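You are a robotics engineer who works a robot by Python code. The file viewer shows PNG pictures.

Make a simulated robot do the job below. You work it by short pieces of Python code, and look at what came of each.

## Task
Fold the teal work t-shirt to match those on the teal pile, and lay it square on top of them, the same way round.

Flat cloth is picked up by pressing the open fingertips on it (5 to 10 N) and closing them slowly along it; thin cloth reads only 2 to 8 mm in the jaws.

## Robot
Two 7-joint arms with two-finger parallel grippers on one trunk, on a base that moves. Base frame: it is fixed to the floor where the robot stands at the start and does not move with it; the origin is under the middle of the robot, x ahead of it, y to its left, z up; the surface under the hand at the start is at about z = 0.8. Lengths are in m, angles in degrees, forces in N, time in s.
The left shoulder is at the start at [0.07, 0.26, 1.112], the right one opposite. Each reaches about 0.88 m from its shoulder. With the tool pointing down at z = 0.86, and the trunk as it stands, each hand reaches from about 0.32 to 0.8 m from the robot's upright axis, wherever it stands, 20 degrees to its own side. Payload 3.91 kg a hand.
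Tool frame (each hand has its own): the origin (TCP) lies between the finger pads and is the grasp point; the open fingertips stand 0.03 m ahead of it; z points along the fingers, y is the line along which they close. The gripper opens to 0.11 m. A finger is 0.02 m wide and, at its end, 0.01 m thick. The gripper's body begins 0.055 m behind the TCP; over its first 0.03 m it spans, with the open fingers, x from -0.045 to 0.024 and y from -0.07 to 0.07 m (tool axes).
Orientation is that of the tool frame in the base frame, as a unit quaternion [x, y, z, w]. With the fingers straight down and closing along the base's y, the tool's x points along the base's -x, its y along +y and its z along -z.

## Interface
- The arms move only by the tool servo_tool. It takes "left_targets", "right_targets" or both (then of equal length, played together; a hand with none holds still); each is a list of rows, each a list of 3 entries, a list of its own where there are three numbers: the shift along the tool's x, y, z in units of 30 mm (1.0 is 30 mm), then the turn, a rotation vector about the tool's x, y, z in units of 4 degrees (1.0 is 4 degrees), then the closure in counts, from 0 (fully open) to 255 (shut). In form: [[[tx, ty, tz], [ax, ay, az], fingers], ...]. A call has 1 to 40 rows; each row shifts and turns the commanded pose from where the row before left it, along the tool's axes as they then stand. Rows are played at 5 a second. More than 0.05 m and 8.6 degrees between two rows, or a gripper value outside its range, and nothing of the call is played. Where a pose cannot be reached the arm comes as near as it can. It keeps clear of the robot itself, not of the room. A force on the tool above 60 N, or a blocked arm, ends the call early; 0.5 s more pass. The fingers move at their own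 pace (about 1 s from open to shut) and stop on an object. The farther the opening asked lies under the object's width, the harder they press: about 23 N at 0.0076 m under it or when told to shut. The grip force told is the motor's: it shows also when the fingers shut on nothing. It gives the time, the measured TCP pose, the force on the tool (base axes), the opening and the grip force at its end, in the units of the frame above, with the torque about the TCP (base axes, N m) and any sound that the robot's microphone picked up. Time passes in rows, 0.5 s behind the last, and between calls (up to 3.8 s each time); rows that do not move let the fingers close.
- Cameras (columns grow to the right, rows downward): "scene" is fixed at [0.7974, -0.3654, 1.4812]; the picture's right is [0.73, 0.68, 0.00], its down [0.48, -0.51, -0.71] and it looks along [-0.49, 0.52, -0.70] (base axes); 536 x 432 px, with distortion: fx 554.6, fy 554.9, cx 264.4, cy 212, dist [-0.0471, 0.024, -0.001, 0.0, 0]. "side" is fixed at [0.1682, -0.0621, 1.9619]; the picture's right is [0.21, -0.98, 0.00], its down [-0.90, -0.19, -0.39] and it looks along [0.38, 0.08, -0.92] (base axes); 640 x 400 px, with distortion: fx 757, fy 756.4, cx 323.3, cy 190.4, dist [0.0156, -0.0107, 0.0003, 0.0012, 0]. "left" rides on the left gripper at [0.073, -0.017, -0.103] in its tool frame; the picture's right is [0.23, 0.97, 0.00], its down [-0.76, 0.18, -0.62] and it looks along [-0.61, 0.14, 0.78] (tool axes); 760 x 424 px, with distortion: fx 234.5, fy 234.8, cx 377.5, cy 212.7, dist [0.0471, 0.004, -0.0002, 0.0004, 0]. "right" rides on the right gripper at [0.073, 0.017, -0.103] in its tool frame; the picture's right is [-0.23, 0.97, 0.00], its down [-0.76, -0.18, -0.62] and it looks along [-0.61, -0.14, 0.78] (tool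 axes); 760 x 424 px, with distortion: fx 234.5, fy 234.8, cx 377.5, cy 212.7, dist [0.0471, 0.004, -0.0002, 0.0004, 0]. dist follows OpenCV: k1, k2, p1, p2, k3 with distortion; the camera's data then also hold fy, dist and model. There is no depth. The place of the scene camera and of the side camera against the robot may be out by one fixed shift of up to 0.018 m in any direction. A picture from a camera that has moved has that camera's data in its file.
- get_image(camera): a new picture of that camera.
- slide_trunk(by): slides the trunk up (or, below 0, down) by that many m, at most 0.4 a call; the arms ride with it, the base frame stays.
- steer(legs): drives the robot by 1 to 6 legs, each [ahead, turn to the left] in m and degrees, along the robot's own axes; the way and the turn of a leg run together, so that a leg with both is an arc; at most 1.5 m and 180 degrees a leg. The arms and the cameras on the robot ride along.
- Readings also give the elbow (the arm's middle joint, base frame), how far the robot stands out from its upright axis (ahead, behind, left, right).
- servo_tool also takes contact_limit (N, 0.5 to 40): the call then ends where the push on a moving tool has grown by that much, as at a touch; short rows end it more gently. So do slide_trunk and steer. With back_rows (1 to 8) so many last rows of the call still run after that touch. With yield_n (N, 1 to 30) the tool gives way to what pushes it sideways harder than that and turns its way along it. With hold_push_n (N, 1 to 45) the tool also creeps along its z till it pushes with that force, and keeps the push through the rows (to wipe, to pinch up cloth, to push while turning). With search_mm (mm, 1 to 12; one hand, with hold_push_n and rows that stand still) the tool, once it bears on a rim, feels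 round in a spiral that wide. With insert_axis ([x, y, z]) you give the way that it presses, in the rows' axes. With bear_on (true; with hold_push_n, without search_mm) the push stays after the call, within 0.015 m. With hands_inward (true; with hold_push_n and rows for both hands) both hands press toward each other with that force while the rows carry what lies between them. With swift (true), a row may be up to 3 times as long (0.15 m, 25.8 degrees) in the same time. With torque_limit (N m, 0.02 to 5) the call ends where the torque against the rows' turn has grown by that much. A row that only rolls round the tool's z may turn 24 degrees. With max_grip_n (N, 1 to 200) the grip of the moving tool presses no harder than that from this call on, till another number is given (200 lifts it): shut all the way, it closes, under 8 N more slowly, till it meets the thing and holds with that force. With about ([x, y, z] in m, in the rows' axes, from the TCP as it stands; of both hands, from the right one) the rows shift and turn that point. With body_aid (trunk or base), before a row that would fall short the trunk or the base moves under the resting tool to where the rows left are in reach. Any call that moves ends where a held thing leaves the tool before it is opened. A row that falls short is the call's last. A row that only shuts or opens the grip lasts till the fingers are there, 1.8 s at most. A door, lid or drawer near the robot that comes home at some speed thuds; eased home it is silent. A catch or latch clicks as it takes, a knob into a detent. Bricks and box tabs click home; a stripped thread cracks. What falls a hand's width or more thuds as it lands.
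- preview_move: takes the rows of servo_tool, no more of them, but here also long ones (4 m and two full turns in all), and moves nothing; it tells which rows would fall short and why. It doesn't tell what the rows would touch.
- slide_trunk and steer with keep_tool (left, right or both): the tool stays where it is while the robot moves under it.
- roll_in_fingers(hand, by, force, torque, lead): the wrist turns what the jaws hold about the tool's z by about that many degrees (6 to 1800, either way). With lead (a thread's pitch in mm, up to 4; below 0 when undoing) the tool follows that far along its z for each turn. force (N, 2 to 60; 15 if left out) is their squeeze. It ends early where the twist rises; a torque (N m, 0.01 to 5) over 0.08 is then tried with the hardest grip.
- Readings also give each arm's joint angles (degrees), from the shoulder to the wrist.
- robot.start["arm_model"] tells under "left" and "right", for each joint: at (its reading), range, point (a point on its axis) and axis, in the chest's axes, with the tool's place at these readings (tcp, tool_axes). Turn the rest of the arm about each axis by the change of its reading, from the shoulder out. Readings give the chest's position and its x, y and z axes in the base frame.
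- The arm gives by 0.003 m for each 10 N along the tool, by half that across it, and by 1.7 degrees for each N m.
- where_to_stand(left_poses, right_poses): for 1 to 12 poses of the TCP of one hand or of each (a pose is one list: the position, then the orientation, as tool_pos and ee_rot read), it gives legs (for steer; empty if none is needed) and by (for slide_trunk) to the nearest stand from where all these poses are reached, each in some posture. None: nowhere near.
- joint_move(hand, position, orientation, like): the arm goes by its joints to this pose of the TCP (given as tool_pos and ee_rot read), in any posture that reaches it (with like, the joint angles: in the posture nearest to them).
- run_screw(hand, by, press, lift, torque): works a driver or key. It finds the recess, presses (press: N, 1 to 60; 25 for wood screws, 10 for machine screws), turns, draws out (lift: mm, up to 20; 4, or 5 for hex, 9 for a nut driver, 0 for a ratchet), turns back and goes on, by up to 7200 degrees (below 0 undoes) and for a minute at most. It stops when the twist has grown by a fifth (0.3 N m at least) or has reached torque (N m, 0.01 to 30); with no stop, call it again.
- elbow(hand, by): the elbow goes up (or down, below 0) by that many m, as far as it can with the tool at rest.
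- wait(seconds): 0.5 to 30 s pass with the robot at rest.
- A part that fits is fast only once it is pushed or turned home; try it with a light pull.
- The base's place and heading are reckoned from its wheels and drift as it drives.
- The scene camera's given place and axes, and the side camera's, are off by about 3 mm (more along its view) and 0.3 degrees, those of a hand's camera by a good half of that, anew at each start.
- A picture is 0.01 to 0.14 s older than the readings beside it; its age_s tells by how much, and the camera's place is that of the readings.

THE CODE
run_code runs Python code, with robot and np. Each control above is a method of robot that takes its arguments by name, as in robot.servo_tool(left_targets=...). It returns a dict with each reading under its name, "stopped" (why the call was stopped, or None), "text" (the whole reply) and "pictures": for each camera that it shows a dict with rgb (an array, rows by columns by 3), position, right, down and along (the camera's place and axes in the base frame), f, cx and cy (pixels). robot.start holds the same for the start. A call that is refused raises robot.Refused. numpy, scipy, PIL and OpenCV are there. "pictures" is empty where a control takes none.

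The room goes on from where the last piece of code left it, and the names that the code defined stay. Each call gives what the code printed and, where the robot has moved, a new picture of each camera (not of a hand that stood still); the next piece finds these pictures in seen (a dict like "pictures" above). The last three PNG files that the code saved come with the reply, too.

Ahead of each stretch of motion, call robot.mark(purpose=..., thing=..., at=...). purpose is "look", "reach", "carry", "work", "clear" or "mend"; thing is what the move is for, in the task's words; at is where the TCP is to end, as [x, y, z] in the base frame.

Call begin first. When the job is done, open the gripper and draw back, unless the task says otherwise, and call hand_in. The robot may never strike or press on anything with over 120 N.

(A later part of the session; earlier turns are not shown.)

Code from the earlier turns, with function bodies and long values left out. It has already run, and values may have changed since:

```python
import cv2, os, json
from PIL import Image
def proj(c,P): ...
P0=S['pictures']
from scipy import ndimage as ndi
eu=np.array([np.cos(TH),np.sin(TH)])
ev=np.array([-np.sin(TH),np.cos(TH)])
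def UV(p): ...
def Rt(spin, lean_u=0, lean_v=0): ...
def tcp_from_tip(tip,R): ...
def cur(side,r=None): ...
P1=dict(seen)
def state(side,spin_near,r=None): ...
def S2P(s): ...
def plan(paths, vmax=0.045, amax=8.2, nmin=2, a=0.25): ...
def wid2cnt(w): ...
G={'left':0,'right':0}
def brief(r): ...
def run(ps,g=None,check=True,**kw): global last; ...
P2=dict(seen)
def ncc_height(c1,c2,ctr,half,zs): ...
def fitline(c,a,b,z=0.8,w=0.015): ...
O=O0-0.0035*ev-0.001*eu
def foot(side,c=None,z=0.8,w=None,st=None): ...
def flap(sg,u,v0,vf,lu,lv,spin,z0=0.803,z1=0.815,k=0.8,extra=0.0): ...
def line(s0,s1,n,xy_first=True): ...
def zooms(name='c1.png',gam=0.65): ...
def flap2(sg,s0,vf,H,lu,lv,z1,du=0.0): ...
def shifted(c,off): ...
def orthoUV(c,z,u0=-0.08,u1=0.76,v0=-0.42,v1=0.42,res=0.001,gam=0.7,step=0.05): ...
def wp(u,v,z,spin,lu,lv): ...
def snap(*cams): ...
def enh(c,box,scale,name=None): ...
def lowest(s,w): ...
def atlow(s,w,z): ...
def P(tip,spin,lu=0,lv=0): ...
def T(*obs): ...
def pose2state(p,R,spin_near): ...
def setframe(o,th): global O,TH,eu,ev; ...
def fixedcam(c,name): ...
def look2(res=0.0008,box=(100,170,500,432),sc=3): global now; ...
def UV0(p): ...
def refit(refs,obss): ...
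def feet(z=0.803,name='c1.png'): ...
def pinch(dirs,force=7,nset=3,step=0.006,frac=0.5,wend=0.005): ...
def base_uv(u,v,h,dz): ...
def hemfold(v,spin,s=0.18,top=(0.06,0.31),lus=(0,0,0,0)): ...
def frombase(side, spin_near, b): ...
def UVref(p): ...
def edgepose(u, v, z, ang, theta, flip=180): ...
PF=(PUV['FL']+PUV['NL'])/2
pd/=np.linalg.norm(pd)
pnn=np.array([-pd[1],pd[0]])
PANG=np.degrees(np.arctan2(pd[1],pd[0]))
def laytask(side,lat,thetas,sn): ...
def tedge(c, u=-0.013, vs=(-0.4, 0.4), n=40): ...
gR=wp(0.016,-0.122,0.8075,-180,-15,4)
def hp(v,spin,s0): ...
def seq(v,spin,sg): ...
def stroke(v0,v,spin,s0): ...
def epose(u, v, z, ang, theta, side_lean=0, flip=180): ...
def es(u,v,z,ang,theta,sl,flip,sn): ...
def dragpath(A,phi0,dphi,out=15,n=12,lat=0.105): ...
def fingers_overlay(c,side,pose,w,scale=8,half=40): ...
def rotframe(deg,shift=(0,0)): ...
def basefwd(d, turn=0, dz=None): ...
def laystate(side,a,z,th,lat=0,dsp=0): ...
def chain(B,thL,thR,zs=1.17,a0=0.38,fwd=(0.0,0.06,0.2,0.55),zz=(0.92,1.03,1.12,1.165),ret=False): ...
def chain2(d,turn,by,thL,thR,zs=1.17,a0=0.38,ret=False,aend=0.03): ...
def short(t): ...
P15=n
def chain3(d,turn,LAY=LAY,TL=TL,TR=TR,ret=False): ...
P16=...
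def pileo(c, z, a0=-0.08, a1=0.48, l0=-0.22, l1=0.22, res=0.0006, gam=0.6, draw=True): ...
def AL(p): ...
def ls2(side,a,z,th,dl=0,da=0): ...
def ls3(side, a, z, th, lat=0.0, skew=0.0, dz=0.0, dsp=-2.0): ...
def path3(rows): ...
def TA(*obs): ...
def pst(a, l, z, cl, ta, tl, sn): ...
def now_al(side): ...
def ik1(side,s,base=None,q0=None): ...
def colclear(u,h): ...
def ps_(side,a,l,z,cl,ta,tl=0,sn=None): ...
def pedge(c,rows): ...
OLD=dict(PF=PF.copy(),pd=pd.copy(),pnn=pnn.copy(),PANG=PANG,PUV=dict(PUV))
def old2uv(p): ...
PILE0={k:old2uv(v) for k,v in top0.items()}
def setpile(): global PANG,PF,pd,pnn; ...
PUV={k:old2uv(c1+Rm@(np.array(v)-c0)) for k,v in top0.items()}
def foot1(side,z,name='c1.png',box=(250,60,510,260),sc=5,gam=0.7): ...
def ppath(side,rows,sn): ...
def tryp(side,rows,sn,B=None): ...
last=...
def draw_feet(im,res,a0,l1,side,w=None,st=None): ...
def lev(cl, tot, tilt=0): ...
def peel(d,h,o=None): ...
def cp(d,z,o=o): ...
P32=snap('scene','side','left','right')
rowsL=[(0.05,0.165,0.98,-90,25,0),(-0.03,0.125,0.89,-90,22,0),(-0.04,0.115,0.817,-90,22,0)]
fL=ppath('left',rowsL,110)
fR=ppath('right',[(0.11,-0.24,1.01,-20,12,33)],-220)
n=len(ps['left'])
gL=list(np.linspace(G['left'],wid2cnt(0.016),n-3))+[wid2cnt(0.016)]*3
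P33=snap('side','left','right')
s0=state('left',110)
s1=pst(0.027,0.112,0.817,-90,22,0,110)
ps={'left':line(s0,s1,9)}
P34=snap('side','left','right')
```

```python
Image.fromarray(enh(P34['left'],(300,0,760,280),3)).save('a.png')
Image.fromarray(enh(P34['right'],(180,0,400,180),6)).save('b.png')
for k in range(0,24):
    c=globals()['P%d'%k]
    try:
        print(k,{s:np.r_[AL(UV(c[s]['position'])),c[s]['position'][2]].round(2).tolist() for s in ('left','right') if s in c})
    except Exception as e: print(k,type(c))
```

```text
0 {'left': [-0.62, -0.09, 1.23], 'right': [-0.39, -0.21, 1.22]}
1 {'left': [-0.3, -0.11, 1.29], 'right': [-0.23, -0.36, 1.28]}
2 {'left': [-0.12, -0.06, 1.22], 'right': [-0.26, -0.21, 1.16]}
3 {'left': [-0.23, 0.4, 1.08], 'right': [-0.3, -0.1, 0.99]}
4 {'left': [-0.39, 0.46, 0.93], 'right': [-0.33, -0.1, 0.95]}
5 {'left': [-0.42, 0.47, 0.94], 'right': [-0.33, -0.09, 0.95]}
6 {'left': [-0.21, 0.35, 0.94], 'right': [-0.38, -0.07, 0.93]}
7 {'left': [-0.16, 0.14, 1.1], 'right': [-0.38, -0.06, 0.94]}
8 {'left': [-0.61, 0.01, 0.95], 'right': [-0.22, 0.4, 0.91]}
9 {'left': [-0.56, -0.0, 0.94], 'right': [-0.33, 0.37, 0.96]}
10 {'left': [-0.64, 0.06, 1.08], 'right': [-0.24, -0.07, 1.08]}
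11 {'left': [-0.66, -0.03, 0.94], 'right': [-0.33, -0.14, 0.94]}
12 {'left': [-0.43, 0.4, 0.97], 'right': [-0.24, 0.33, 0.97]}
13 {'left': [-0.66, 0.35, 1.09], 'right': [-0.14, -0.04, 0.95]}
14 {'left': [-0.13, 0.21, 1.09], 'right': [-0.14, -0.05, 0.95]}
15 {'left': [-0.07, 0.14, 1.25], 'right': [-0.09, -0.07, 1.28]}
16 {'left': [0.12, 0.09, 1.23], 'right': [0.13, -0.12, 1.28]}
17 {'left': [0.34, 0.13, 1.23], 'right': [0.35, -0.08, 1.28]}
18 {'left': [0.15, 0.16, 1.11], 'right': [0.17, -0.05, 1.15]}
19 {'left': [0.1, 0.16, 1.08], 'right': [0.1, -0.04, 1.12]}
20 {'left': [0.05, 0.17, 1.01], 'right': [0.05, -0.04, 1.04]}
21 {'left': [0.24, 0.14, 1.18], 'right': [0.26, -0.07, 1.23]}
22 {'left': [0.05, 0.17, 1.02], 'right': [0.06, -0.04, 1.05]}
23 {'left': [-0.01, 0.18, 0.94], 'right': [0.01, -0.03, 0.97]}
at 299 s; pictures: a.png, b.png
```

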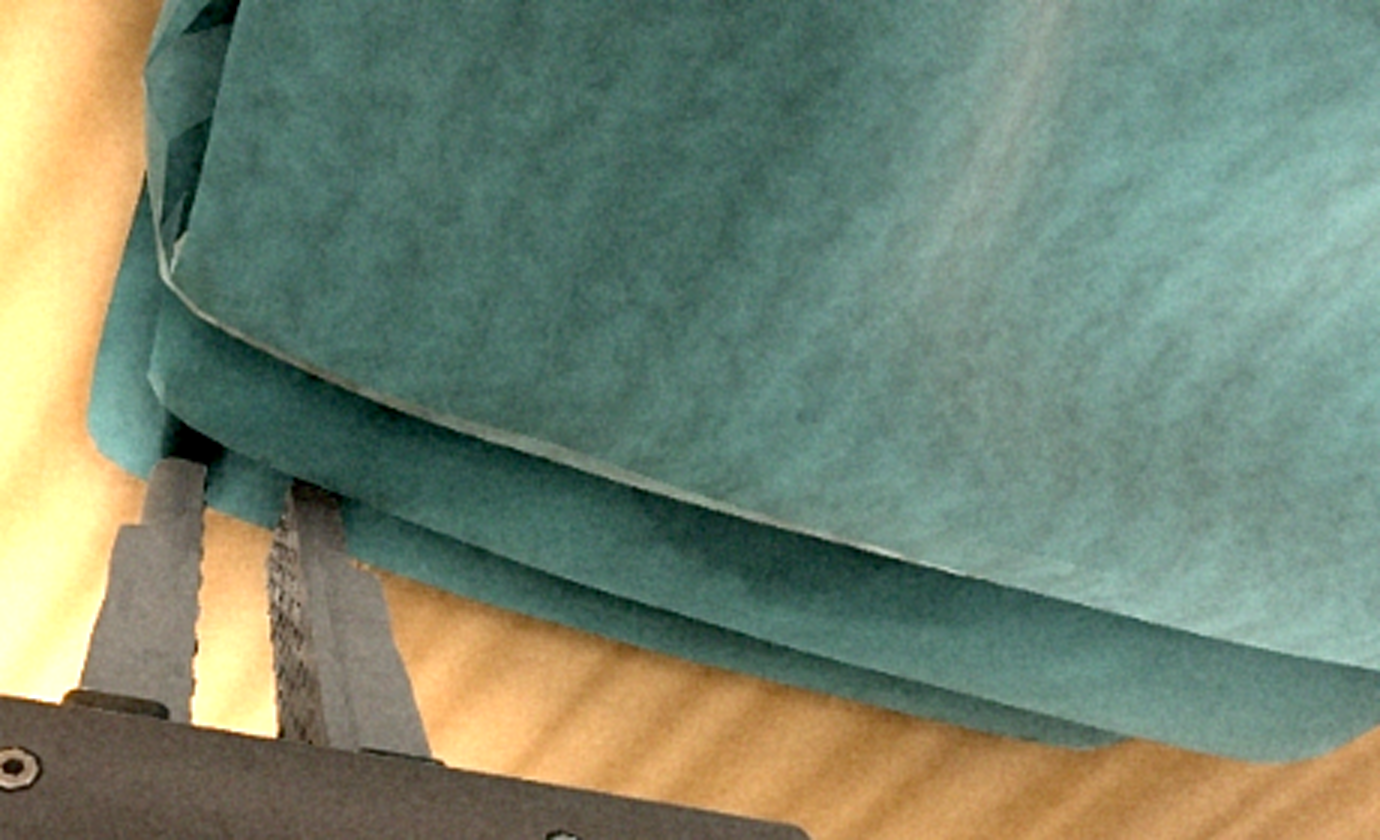

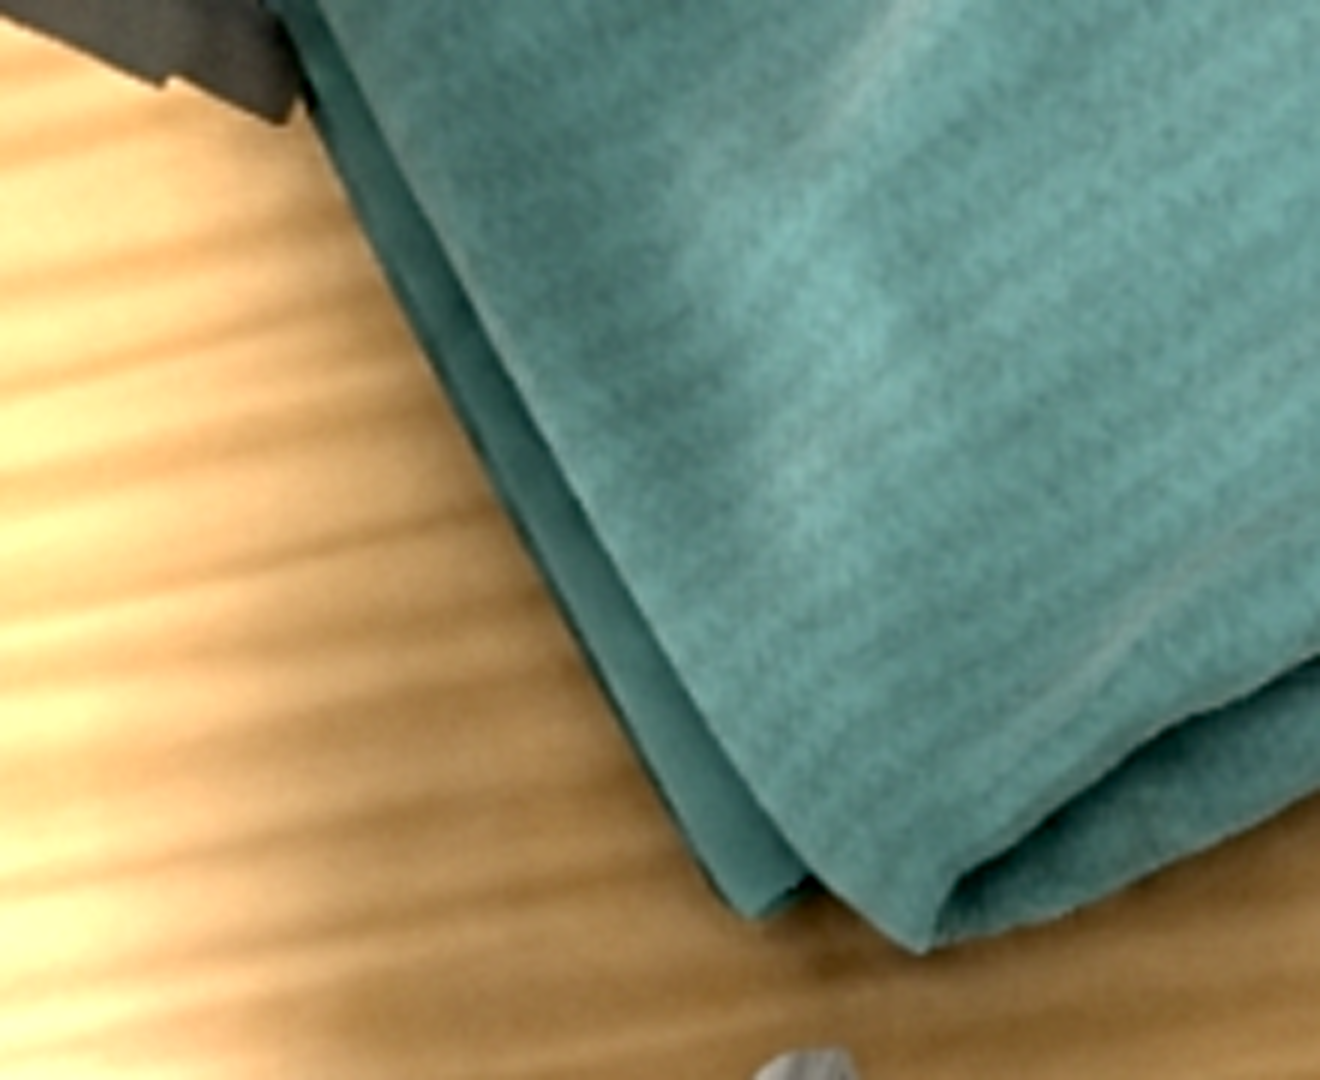

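```python
ims=[]
for P,s in ((P15,'left'),(P15,'right'),(P16,'left'),(P16,'right'),(P2,'left'),(P1,'right')):
    ims.append(pileo(P[s],0.825,a0=-0.05,a1=0.45,res=0.001))
Image.fromarray(np.vstack([np.hstack(ims[:3]),np.hstack(ims[3:])])).save('a.png')
rows=np.arange(200,292,6)
sel=[k for k in range(0,35) if 'side' in globals()['P%d'%k]]
print(sel)
sub=[k for k in (0,15,21,22,23,24,26,32,34) if k in sel]
Image.fromarray(np.hstack([enh(globals()['P%d'%k]['side'],(565,130,640,320),3) for k in sub[:5]])).save('b.png')
Image.fromarray(np.hstack([enh(globals()['P%d'%k]['side'],(565,130,640,320),3) for k in sub[4:]])).save('c.png'); print(sub)
```

```text
[0, 1, 2, 3, 4, 5, 6, 7, 8, 9, 10, 11, 12, 13, 14, 15, 16, 23, 32, 33, 34]
[0, 15, 23, 32, 34]
at 299 s; pictures: a.png, b.png, c.png
```

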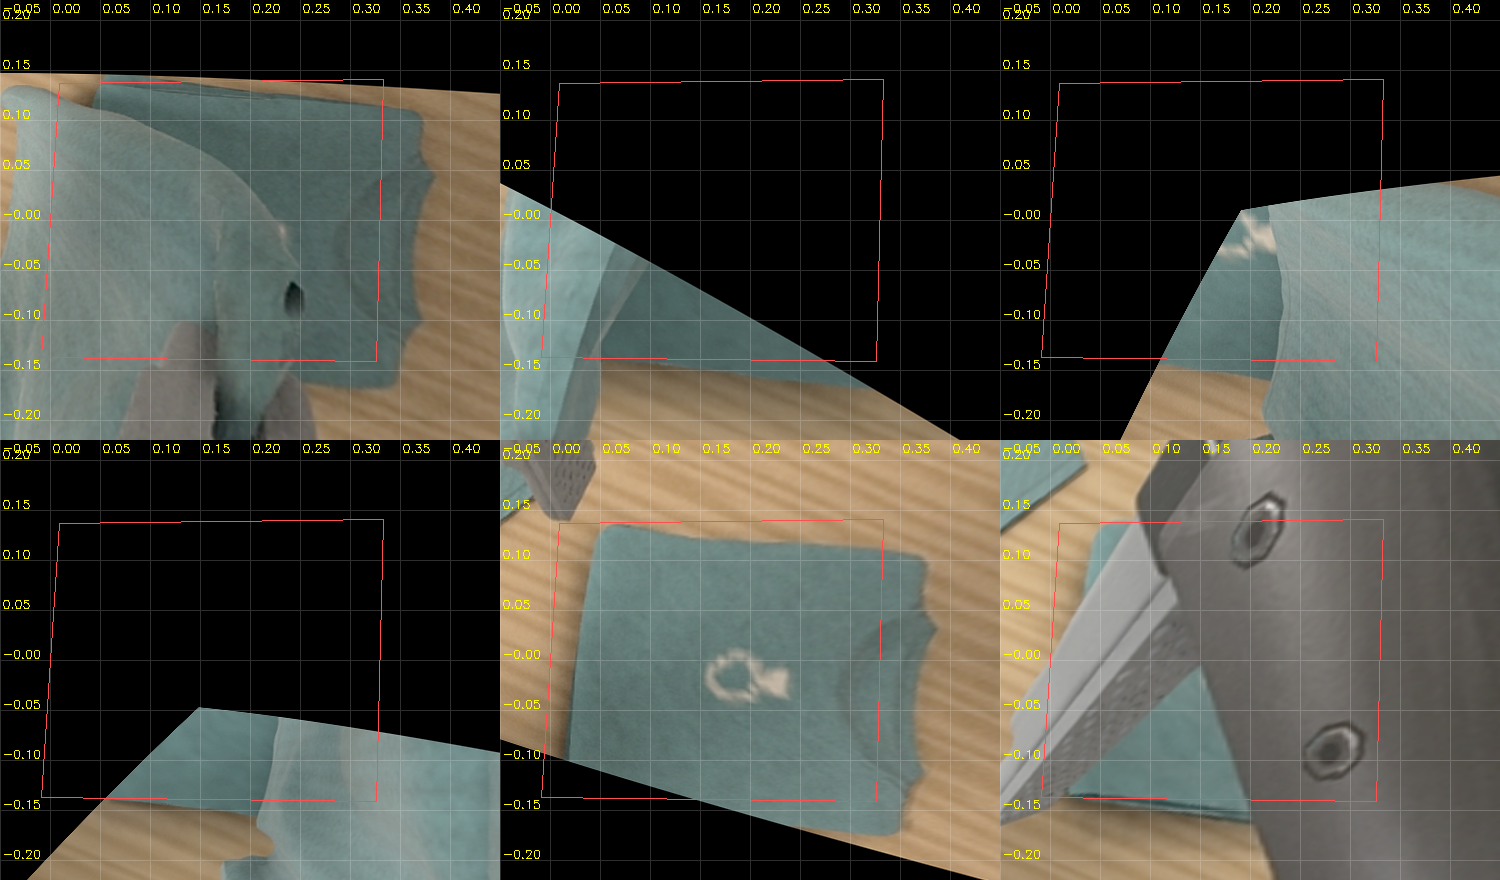

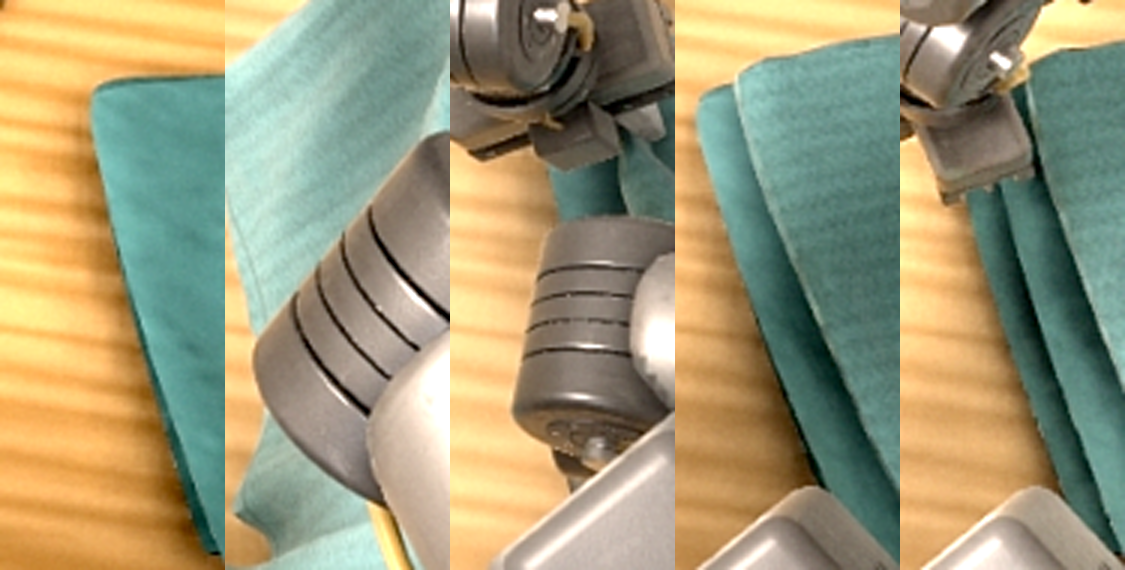

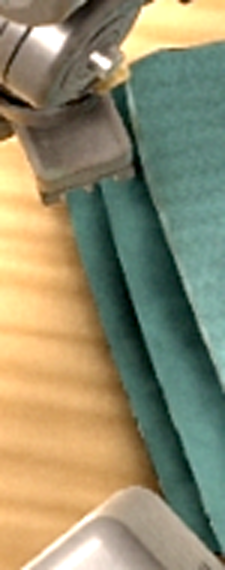

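```python
res=0.0007; a0,a1,l0,l1=-0.05,0.40,-0.22,0.15
def rawo(c,z):
    aa,ll=np.meshgrid(np.arange(a0,a1,res),np.arange(l1,l0,-res))
    q=PF+aa[...,None]*pd+ll[...,None]*pnn
    X=np.concatenate([O+q[...,:1]*eu+q[...,1:]*ev,np.full(aa.shape+(1,),z)],-1)
    uv=proj(c,X.reshape(-1,3)).reshape(aa.shape+(2,)).astype(np.float32)
    im=cv2.remap(c['rgb'],uv[...,0],uv[...,1],cv2.INTER_CUBIC).astype(np.float32)
    ok=(uv[...,1]>2)&(uv[...,1]<420)&(uv[...,0]>2)&(uv[...,0]<756)
    return im,ok,aa,ll
A,okA,aa,ll=rawo(P33['right'],0.845); B,okB,_,_=rawo(P34['right'],0.845)
tA=ndi.gaussian_filter(np.clip(A[...,0]-A[...,2],-15,15),2); tB=ndi.gaussian_filter(np.clip(B[...,0]-B[...,2],-15,15),2)
m=okA&(aa>-0.02)&(aa<0.30)&(ll>-0.19)&(ll<0.03)&(ndi.binary_erosion(okA,iterations=45))&~((aa<0.04)&(ll<-0.16))
from scipy.optimize import least_squares
def tf(x,a,l): c,s=np.cos(x[2]),np.sin(x[2]); return c*a-s*l+x[0], s*a+c*l+x[1]
def rs(x):
    a,l=tf(x,aa[m][::3],ll[m][::3]); return ndi.map_coordinates(tB,[(l1-l)/res,(a-a0)/res],order=1)-tA[m][::3]
r=least_squares(rs,[0.026,0,np.radians(-4.5)],x_scale=[0.001,0.001,0.005],diff_step=None)
print(r.x[:2],np.degrees(r.x[2]),np.sqrt(np.mean(r.fun**2)))
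x=r.x
newP={k:(lambda q:PF+q[0]*pd+q[1]*pnn)(tf(x,*AL(v))) for k,v in PUV.items()}
for k in newP: print(k,newP[k],PILE0[k],OLD['PUV'][k],np.linalg.norm(newP[k]-PILE0[k]).round(3))
print('centre',np.mean(list(newP.values()),0),np.mean(list(PILE0.values()),0),np.mean(list(OLD['PUV'].values()),0))
MID=dict(PF=PF.copy(),pd=pd.copy(),pnn=pnn.copy(),PANG=PANG,PUV=dict(PUV))
PF=PF+x[0]*pd+x[1]*pnn; PANG=PANG+np.degrees(x[2]); pd=np.array([np.cos(np.radians(PANG)),np.sin(np.radians(PANG))]); pnn=np.array([-pd[1],pd[0]]); PUV=newP
print(PF,PANG,now_al('left'),now_al('right'))
Image.fromarray(pileo(P34['right'],0.845,a0=-0.03,a1=0.36,l0=-0.21,l1=0.05,res=0.0003)).save('b.png')
Image.fromarray(pileo(P34['left'],0.835,a0=-0.05,a1=0.15,l0=-0.17,l1=0.18,res=0.0004)).save('a.png')
```

```text
[ 0.026 -0.001] -4.112363563874665 1.3422058
FL [ 0.442 -0.407] [ 0.442 -0.411] [ 0.447 -0.417] 0.004
NL [ 0.175 -0.469] [ 0.173 -0.466] [ 0.174 -0.475] 0.004
NR [ 0.268 -0.791] [ 0.257 -0.79 ] [ 0.251 -0.8  ] 0.011
FR [ 0.54  -0.716] [ 0.531 -0.723] [ 0.522 -0.733] 0.011
centre [ 0.356 -0.596] [ 0.351 -0.597] [ 0.348 -0.606]
[ 0.308 -0.438] -73.1659248301516 [ -0.007   0.113   0.817 -85.972  21.927   1.669] [  0.101  -0.233   1.01  -15.833   9.406  33.645]
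at 299 s; pictures: b.png, a.png
```

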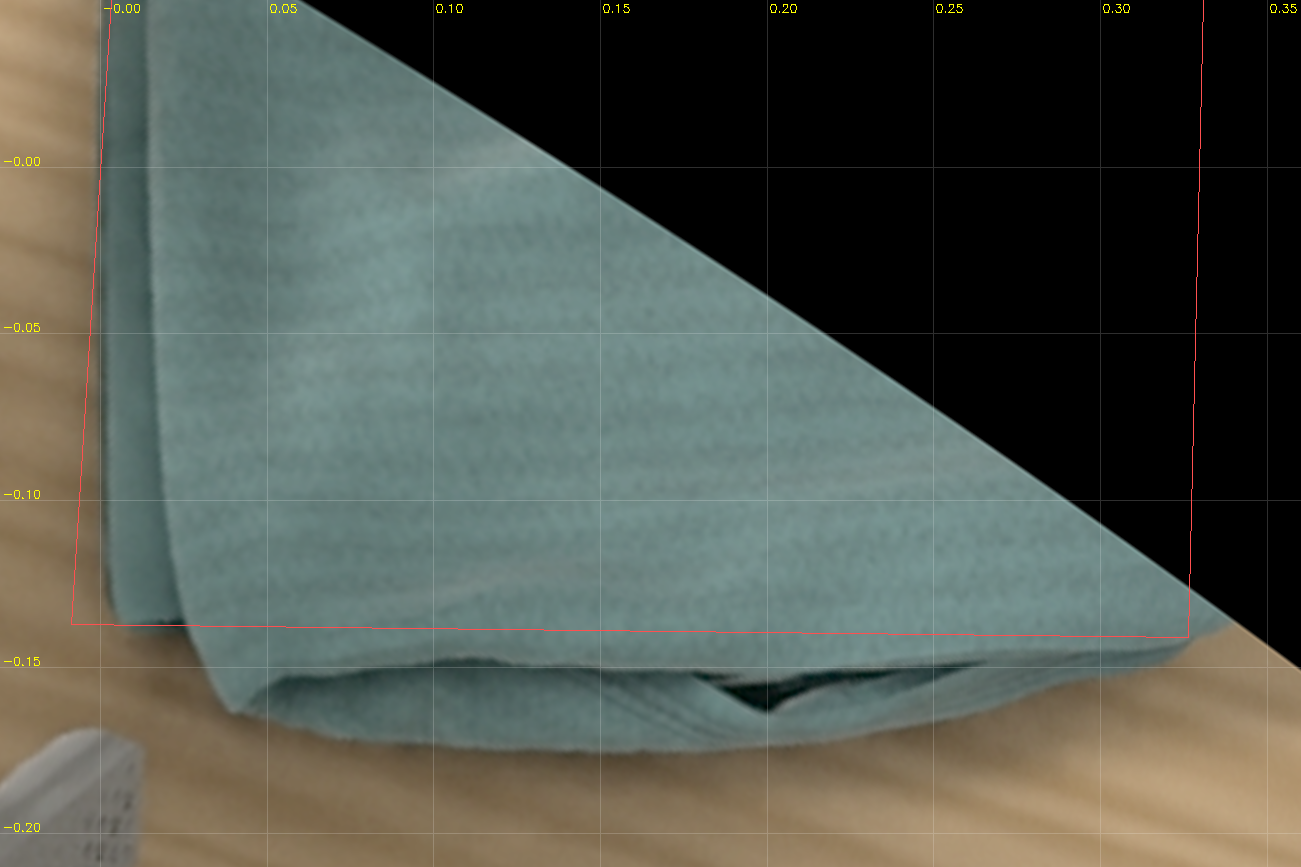

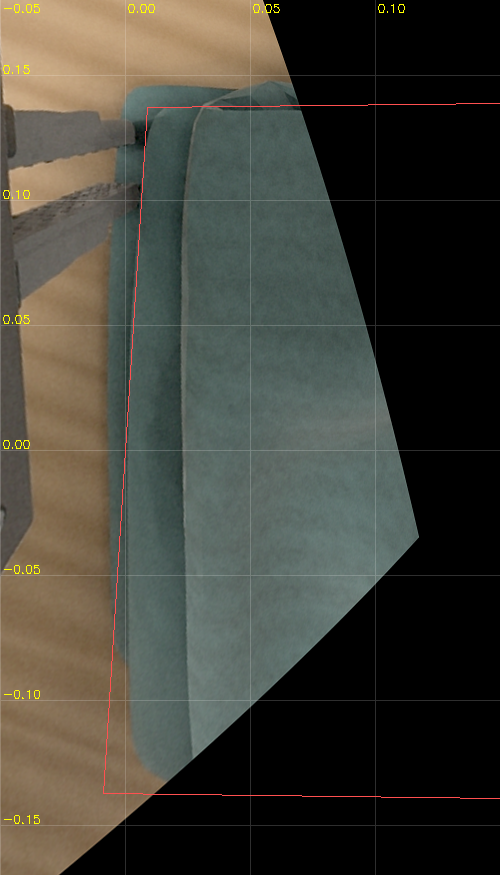

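```python
rowsL=[(-0.04,0.113,0.835,-87,22,1),(-0.04,0.12,0.92,-88,26,0),(0.06,0.13,1.09,-90,33,0)]
rowsR=[(0.125,-0.215,0.90,-5,3,20),(0.135,-0.198,0.828,0,0,15)]
print(tryp('left',rowsL,110),tryp('right',rowsR+[(0.135,-0.138,0.847,0,0,15)],-220))
ps=plan({'left':ppath('left',rowsL,110),'right':ppath('right',rowsR,-220)},vmax=0.035)
n=len(ps['left']); print(n)
robot.mark(purpose='reach',thing='teal work t-shirt',at=[float(x) for x in ps['right'][-1][0]])
gL=[G['left']]*4+list(np.linspace(G['left'],wid2cnt(0.09),n-4))
gR=list(np.linspace(G['right'],wid2cnt(0.092),n-4))+[wid2cnt(0.092)]*4
run(ps,{'left':gL,'right':gR})
print(now_al('left'),now_al('right'))
P35=snap('side','left','right')
im=pileo(P35['right'],0.845,a0=-0.03,a1=0.36,l0=-0.23,l1=-0.03,res=0.0003)
Image.fromarray(draw_feet(im,0.0003,-0.03,-0.03,'right')).save('a.png')
Image.fromarray(pileo(P35['left'],0.855,res=0.0005)).save('b.png')
Image.fromarray(enh(P35['right'],(120,0,660,250),2.6)).save('c.png')
```

```text
Traceback (most recent call last):
  File "code151", line 3, in <module>
    print(tryp('left',rowsL,110),tryp('right',rowsR+[(0.135,-0.138,0.847,0,0,15)],-220))
          ~~~~^^^^^^^^^^^^^^^^^^
  File "code122", line 3, in tryp
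    f=ppath(side,rows,sn); P_=[S2P(f(t)) for t in np.linspace(0,1,13)[1:]]
                               ~~~^^^^^^
  File "code16", line 7, in S2P
    def S2P(s): return P(s[:3],s[3],s[4],s[5])
                       ~^^^^^^^^^^^^^^^^^^^^^^
TypeError: 'dict' object is not callable
at 299 s; pictures: none, as the robot has not moved
```

```python
import linecache,re
for k,v in list(linecache.cache.items()):
    if k.startswith('code') and len(v)>=3:
        src=''.join(v[2])
        for mm in re.finditer(r'^def (P|A|B|L|a|b|m|r|x|s|e|c|k|n|tf|rs|sel|sub|res|rows|ims|im|fn|end|ta)\(',src,re.M):
            i=mm.start(); print('##',k); print(src[i:i+600].split('\ndef ')[0])
```

```text
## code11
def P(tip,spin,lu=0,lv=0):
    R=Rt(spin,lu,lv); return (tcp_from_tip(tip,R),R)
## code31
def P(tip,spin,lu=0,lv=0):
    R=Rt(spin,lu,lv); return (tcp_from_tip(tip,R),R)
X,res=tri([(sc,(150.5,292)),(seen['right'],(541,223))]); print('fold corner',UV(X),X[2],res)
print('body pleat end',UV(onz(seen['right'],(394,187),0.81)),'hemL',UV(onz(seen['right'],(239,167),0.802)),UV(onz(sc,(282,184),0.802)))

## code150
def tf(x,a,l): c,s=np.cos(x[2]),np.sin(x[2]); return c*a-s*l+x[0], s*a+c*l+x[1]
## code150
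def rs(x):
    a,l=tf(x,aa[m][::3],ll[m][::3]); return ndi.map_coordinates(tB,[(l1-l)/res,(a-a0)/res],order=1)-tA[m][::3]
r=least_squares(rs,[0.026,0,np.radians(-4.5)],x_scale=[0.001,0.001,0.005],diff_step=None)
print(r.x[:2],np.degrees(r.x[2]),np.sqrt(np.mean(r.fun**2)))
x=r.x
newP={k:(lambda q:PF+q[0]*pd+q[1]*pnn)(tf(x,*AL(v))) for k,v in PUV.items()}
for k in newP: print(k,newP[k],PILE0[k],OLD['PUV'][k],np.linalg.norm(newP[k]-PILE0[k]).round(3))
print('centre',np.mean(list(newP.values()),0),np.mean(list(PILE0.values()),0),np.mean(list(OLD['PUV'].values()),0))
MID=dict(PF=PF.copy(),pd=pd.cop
at 299 s; pictures: none, as the robot has not moved
```

```python
def P(tip,spin,lu=0,lv=0):
    R=Rt(spin,lu,lv); return (tcp_from_tip(tip,R),R)
for sd,sn in (('left',110),('right',-220)):
    p_,R_=S2P(state(sd,sn)); p0_,R0_=cur(sd)
    err=(np.linalg.norm(p_-p0_),np.degrees((R_.inv()*R0_).magnitude())); print(sd,err); assert err[0]<1e-4 and err[1]<0.05
rowsL=[(-0.04,0.113,0.835,-87,22,1),(-0.04,0.12,0.92,-88,26,0),(0.06,0.13,1.09,-90,33,0)]
rowsR=[(0.125,-0.215,0.90,-5,3,20),(0.135,-0.198,0.828,0,0,15)]
print(tryp('left',rowsL,110),tryp('right',rowsR+[(0.135,-0.138,0.847,0,0,15)],-220))
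ps=plan({'left':ppath('left',rowsL,110),'right':ppath('right',rowsR,-220)},vmax=0.035)
n=len(ps['left']); print(n)
robot.mark(purpose='reach',thing='teal work t-shirt',at=[float(x) for x in ps['right'][-1][0]])
gL=[G['left']]*4+list(np.linspace(G['left'],wid2cnt(0.09),n-4))
gR=list(np.linspace(G['right'],wid2cnt(0.092),n-4))+[wid2cnt(0.092)]*4
run(ps,{'left':gL,'right':gR})
print(now_al('left'),now_al('right'))
P35=snap('side','left','right')
im=pileo(P35['right'],0.845,a0=-0.03,a1=0.36,l0=-0.23,l1=-0.03,res=0.0003)
Image.fromarray(draw_feet(im,0.0003,-0.03,-0.03,'right')).save('a.png')
Image.fromarray(pileo(P35['left'],0.855,res=0.0005)).save('b.png')
Image.fromarray(enh(P35['right'],(120,0,660,250),2.6)).save('c.png')
```

```text
left (np.float64(0.0), np.float64(4.1758030402507497e-14))
right (np.float64(2.220446049250313e-16), np.float64(1.5869834997689733e-14))
OK OK
13
t 301.8 stopped: None
  left tip [ 0.793 -0.435  1.09 ] uv [ 0.451 -0.457] F [0.1, -0.6, -0.6] w 0.0896 gf 0.0 q [131.4, 37.4, -102.7, 108.7, -68.1, 11.1, -39.5]
  right tip [ 0.512 -0.623  0.828] uv [ 0.158 -0.624] F [-0.5, -0.3, -0.2] w 0.0923 gf 0.1 q [101.8, 30.4, -104.6, 115.3, -64.1, 0.0, -68.6]
  > left joints allow a turn about the tool's z of: [140.0, -210.0]
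  > right joints allow a turn about the tool's z of: [240.0, -100.0]
  base [  0.236  -0.185 -42.532  -0.019]
[  0.06    0.131   1.09  -89.778  32.964  -0.114] [ 0.135 -0.198  0.828 -0.145  0.312 14.792]
at 302 s; pictures: scene, right, left, side, a.png, b.png, c.png
```

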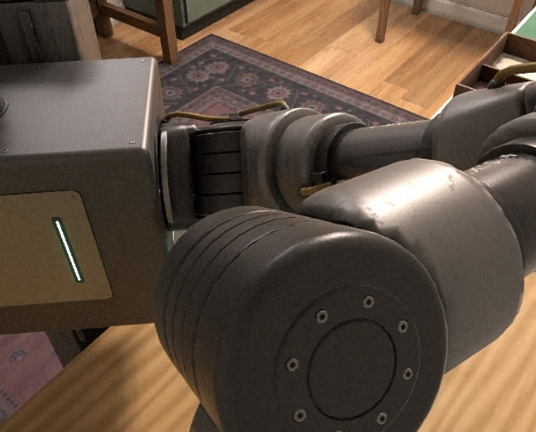

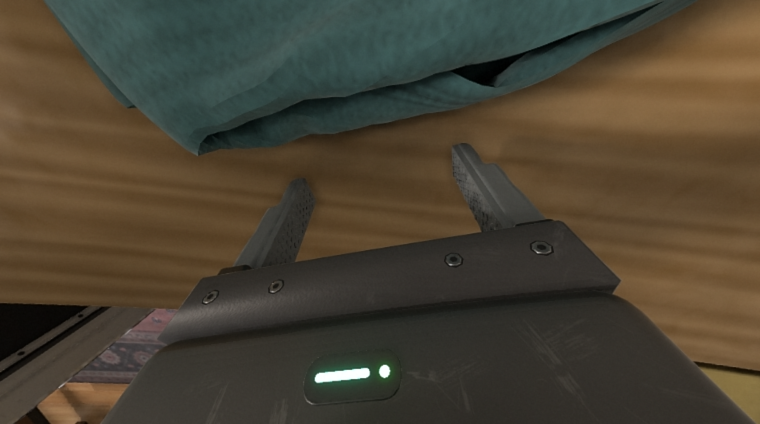

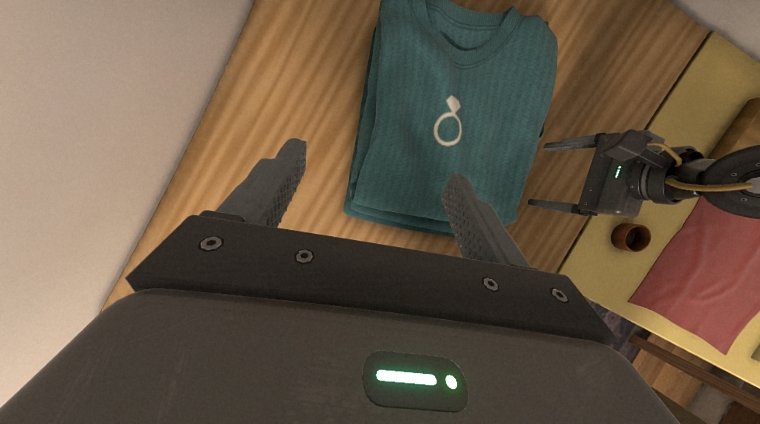

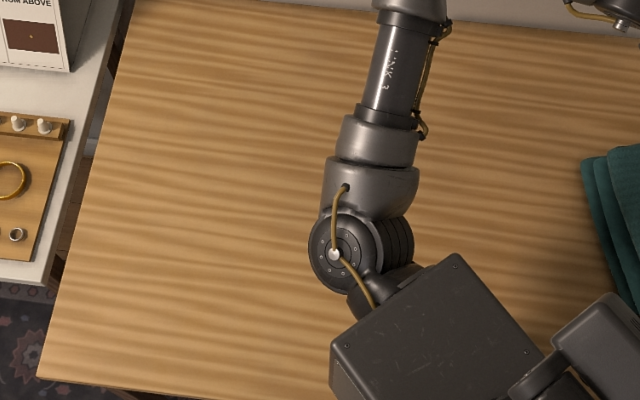

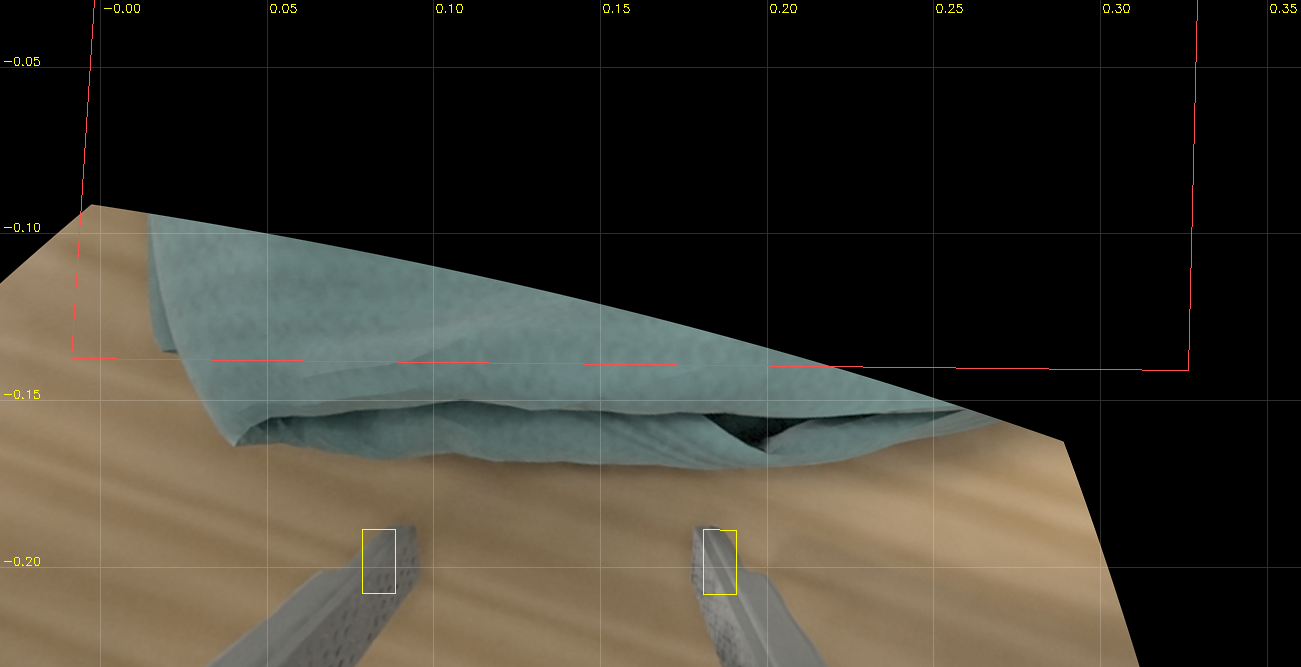

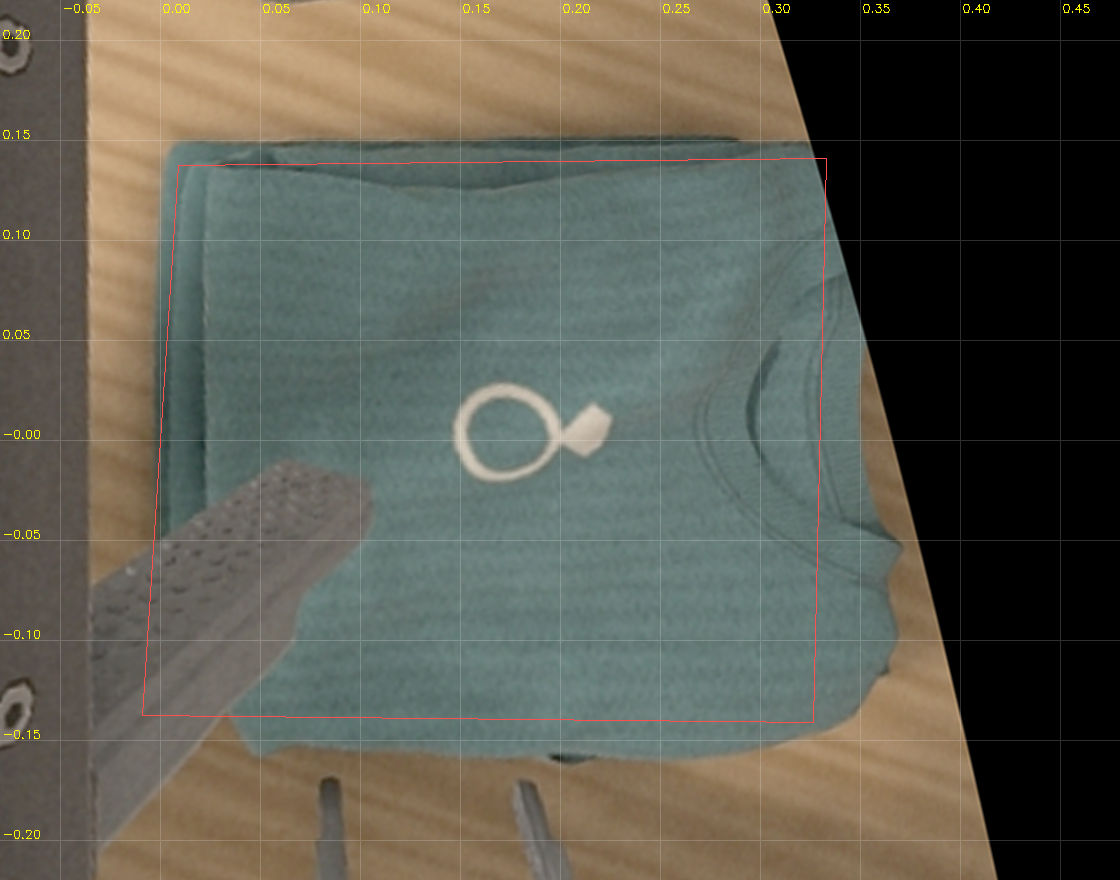

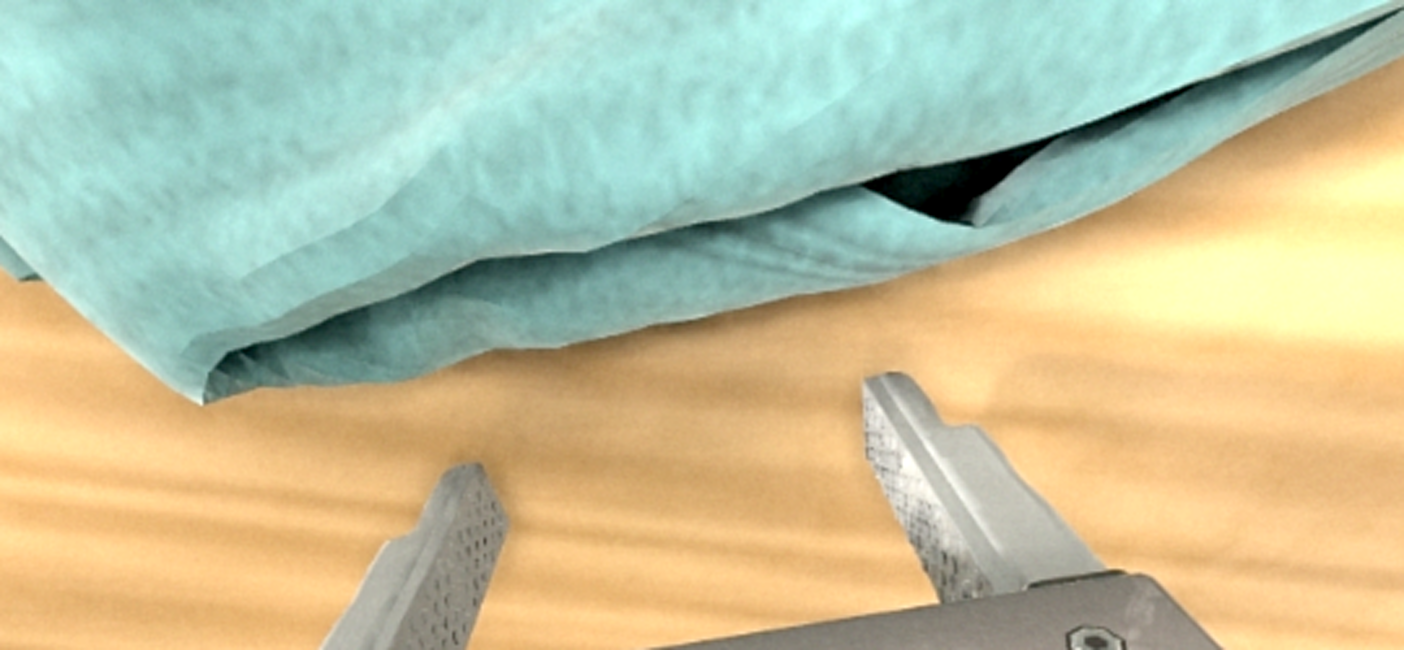

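```python
rowsR=[(0.135,-0.184,0.816,0,0,20),(0.135,-0.165,0.818,0,0,22),(0.135,-0.153,0.833,0,0,18),(0.135,-0.144,0.846,0,0,12),(0.135,-0.136,0.848,0,0,8)]
ps=plan({'right':ppath('right',rowsR,-220)},vmax=0.009,amax=3)
print(len(ps['right']))
robot.mark(purpose='work',thing='teal work t-shirt',at=[float(x) for x in ps['right'][-1][0]])
run(ps,contact_limit=6)
print(now_al('right'))
P36=snap('side','left','right')
im=pileo(P36['right'],0.85,a0=-0.03,a1=0.36,l0=-0.23,l1=-0.03,res=0.0003)
Image.fromarray(draw_feet(im,0.0003,-0.03,-0.03,'right')).save('a.png')
Image.fromarray(pileo(P36['left'],0.855,res=0.0005)).save('b.png')
Image.fromarray(enh(P36['right'],(120,0,660,270),2.6)).save('c.png')
```

```text
14
t 306.0 stopped: None
  left tip [ 0.793 -0.435  1.09 ] uv [ 0.452 -0.457] F [-0.1, -0.7, -0.4] w 0.0896 gf 0.1 q [131.3, 37.4, -102.7, 108.7, -68.1, 11.0, -39.4]
  right tip [ 0.571 -0.601  0.848] uv [ 0.217 -0.607] F [-1.1, -0.5, -0.4] w 0.0922 gf 0.0 q [104.2, 16.4, -104.1, 100.3, -69.9, 8.9, -68.7]
  > right joints allow a turn about the tool's z of: [240.0, -110.0]
  base [  0.236  -0.185 -42.532  -0.019]
[ 0.135 -0.136  0.848  0.112 -0.122  8.182]
at 306 s; pictures: scene, right, side, a.png, b.png, c.png
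```

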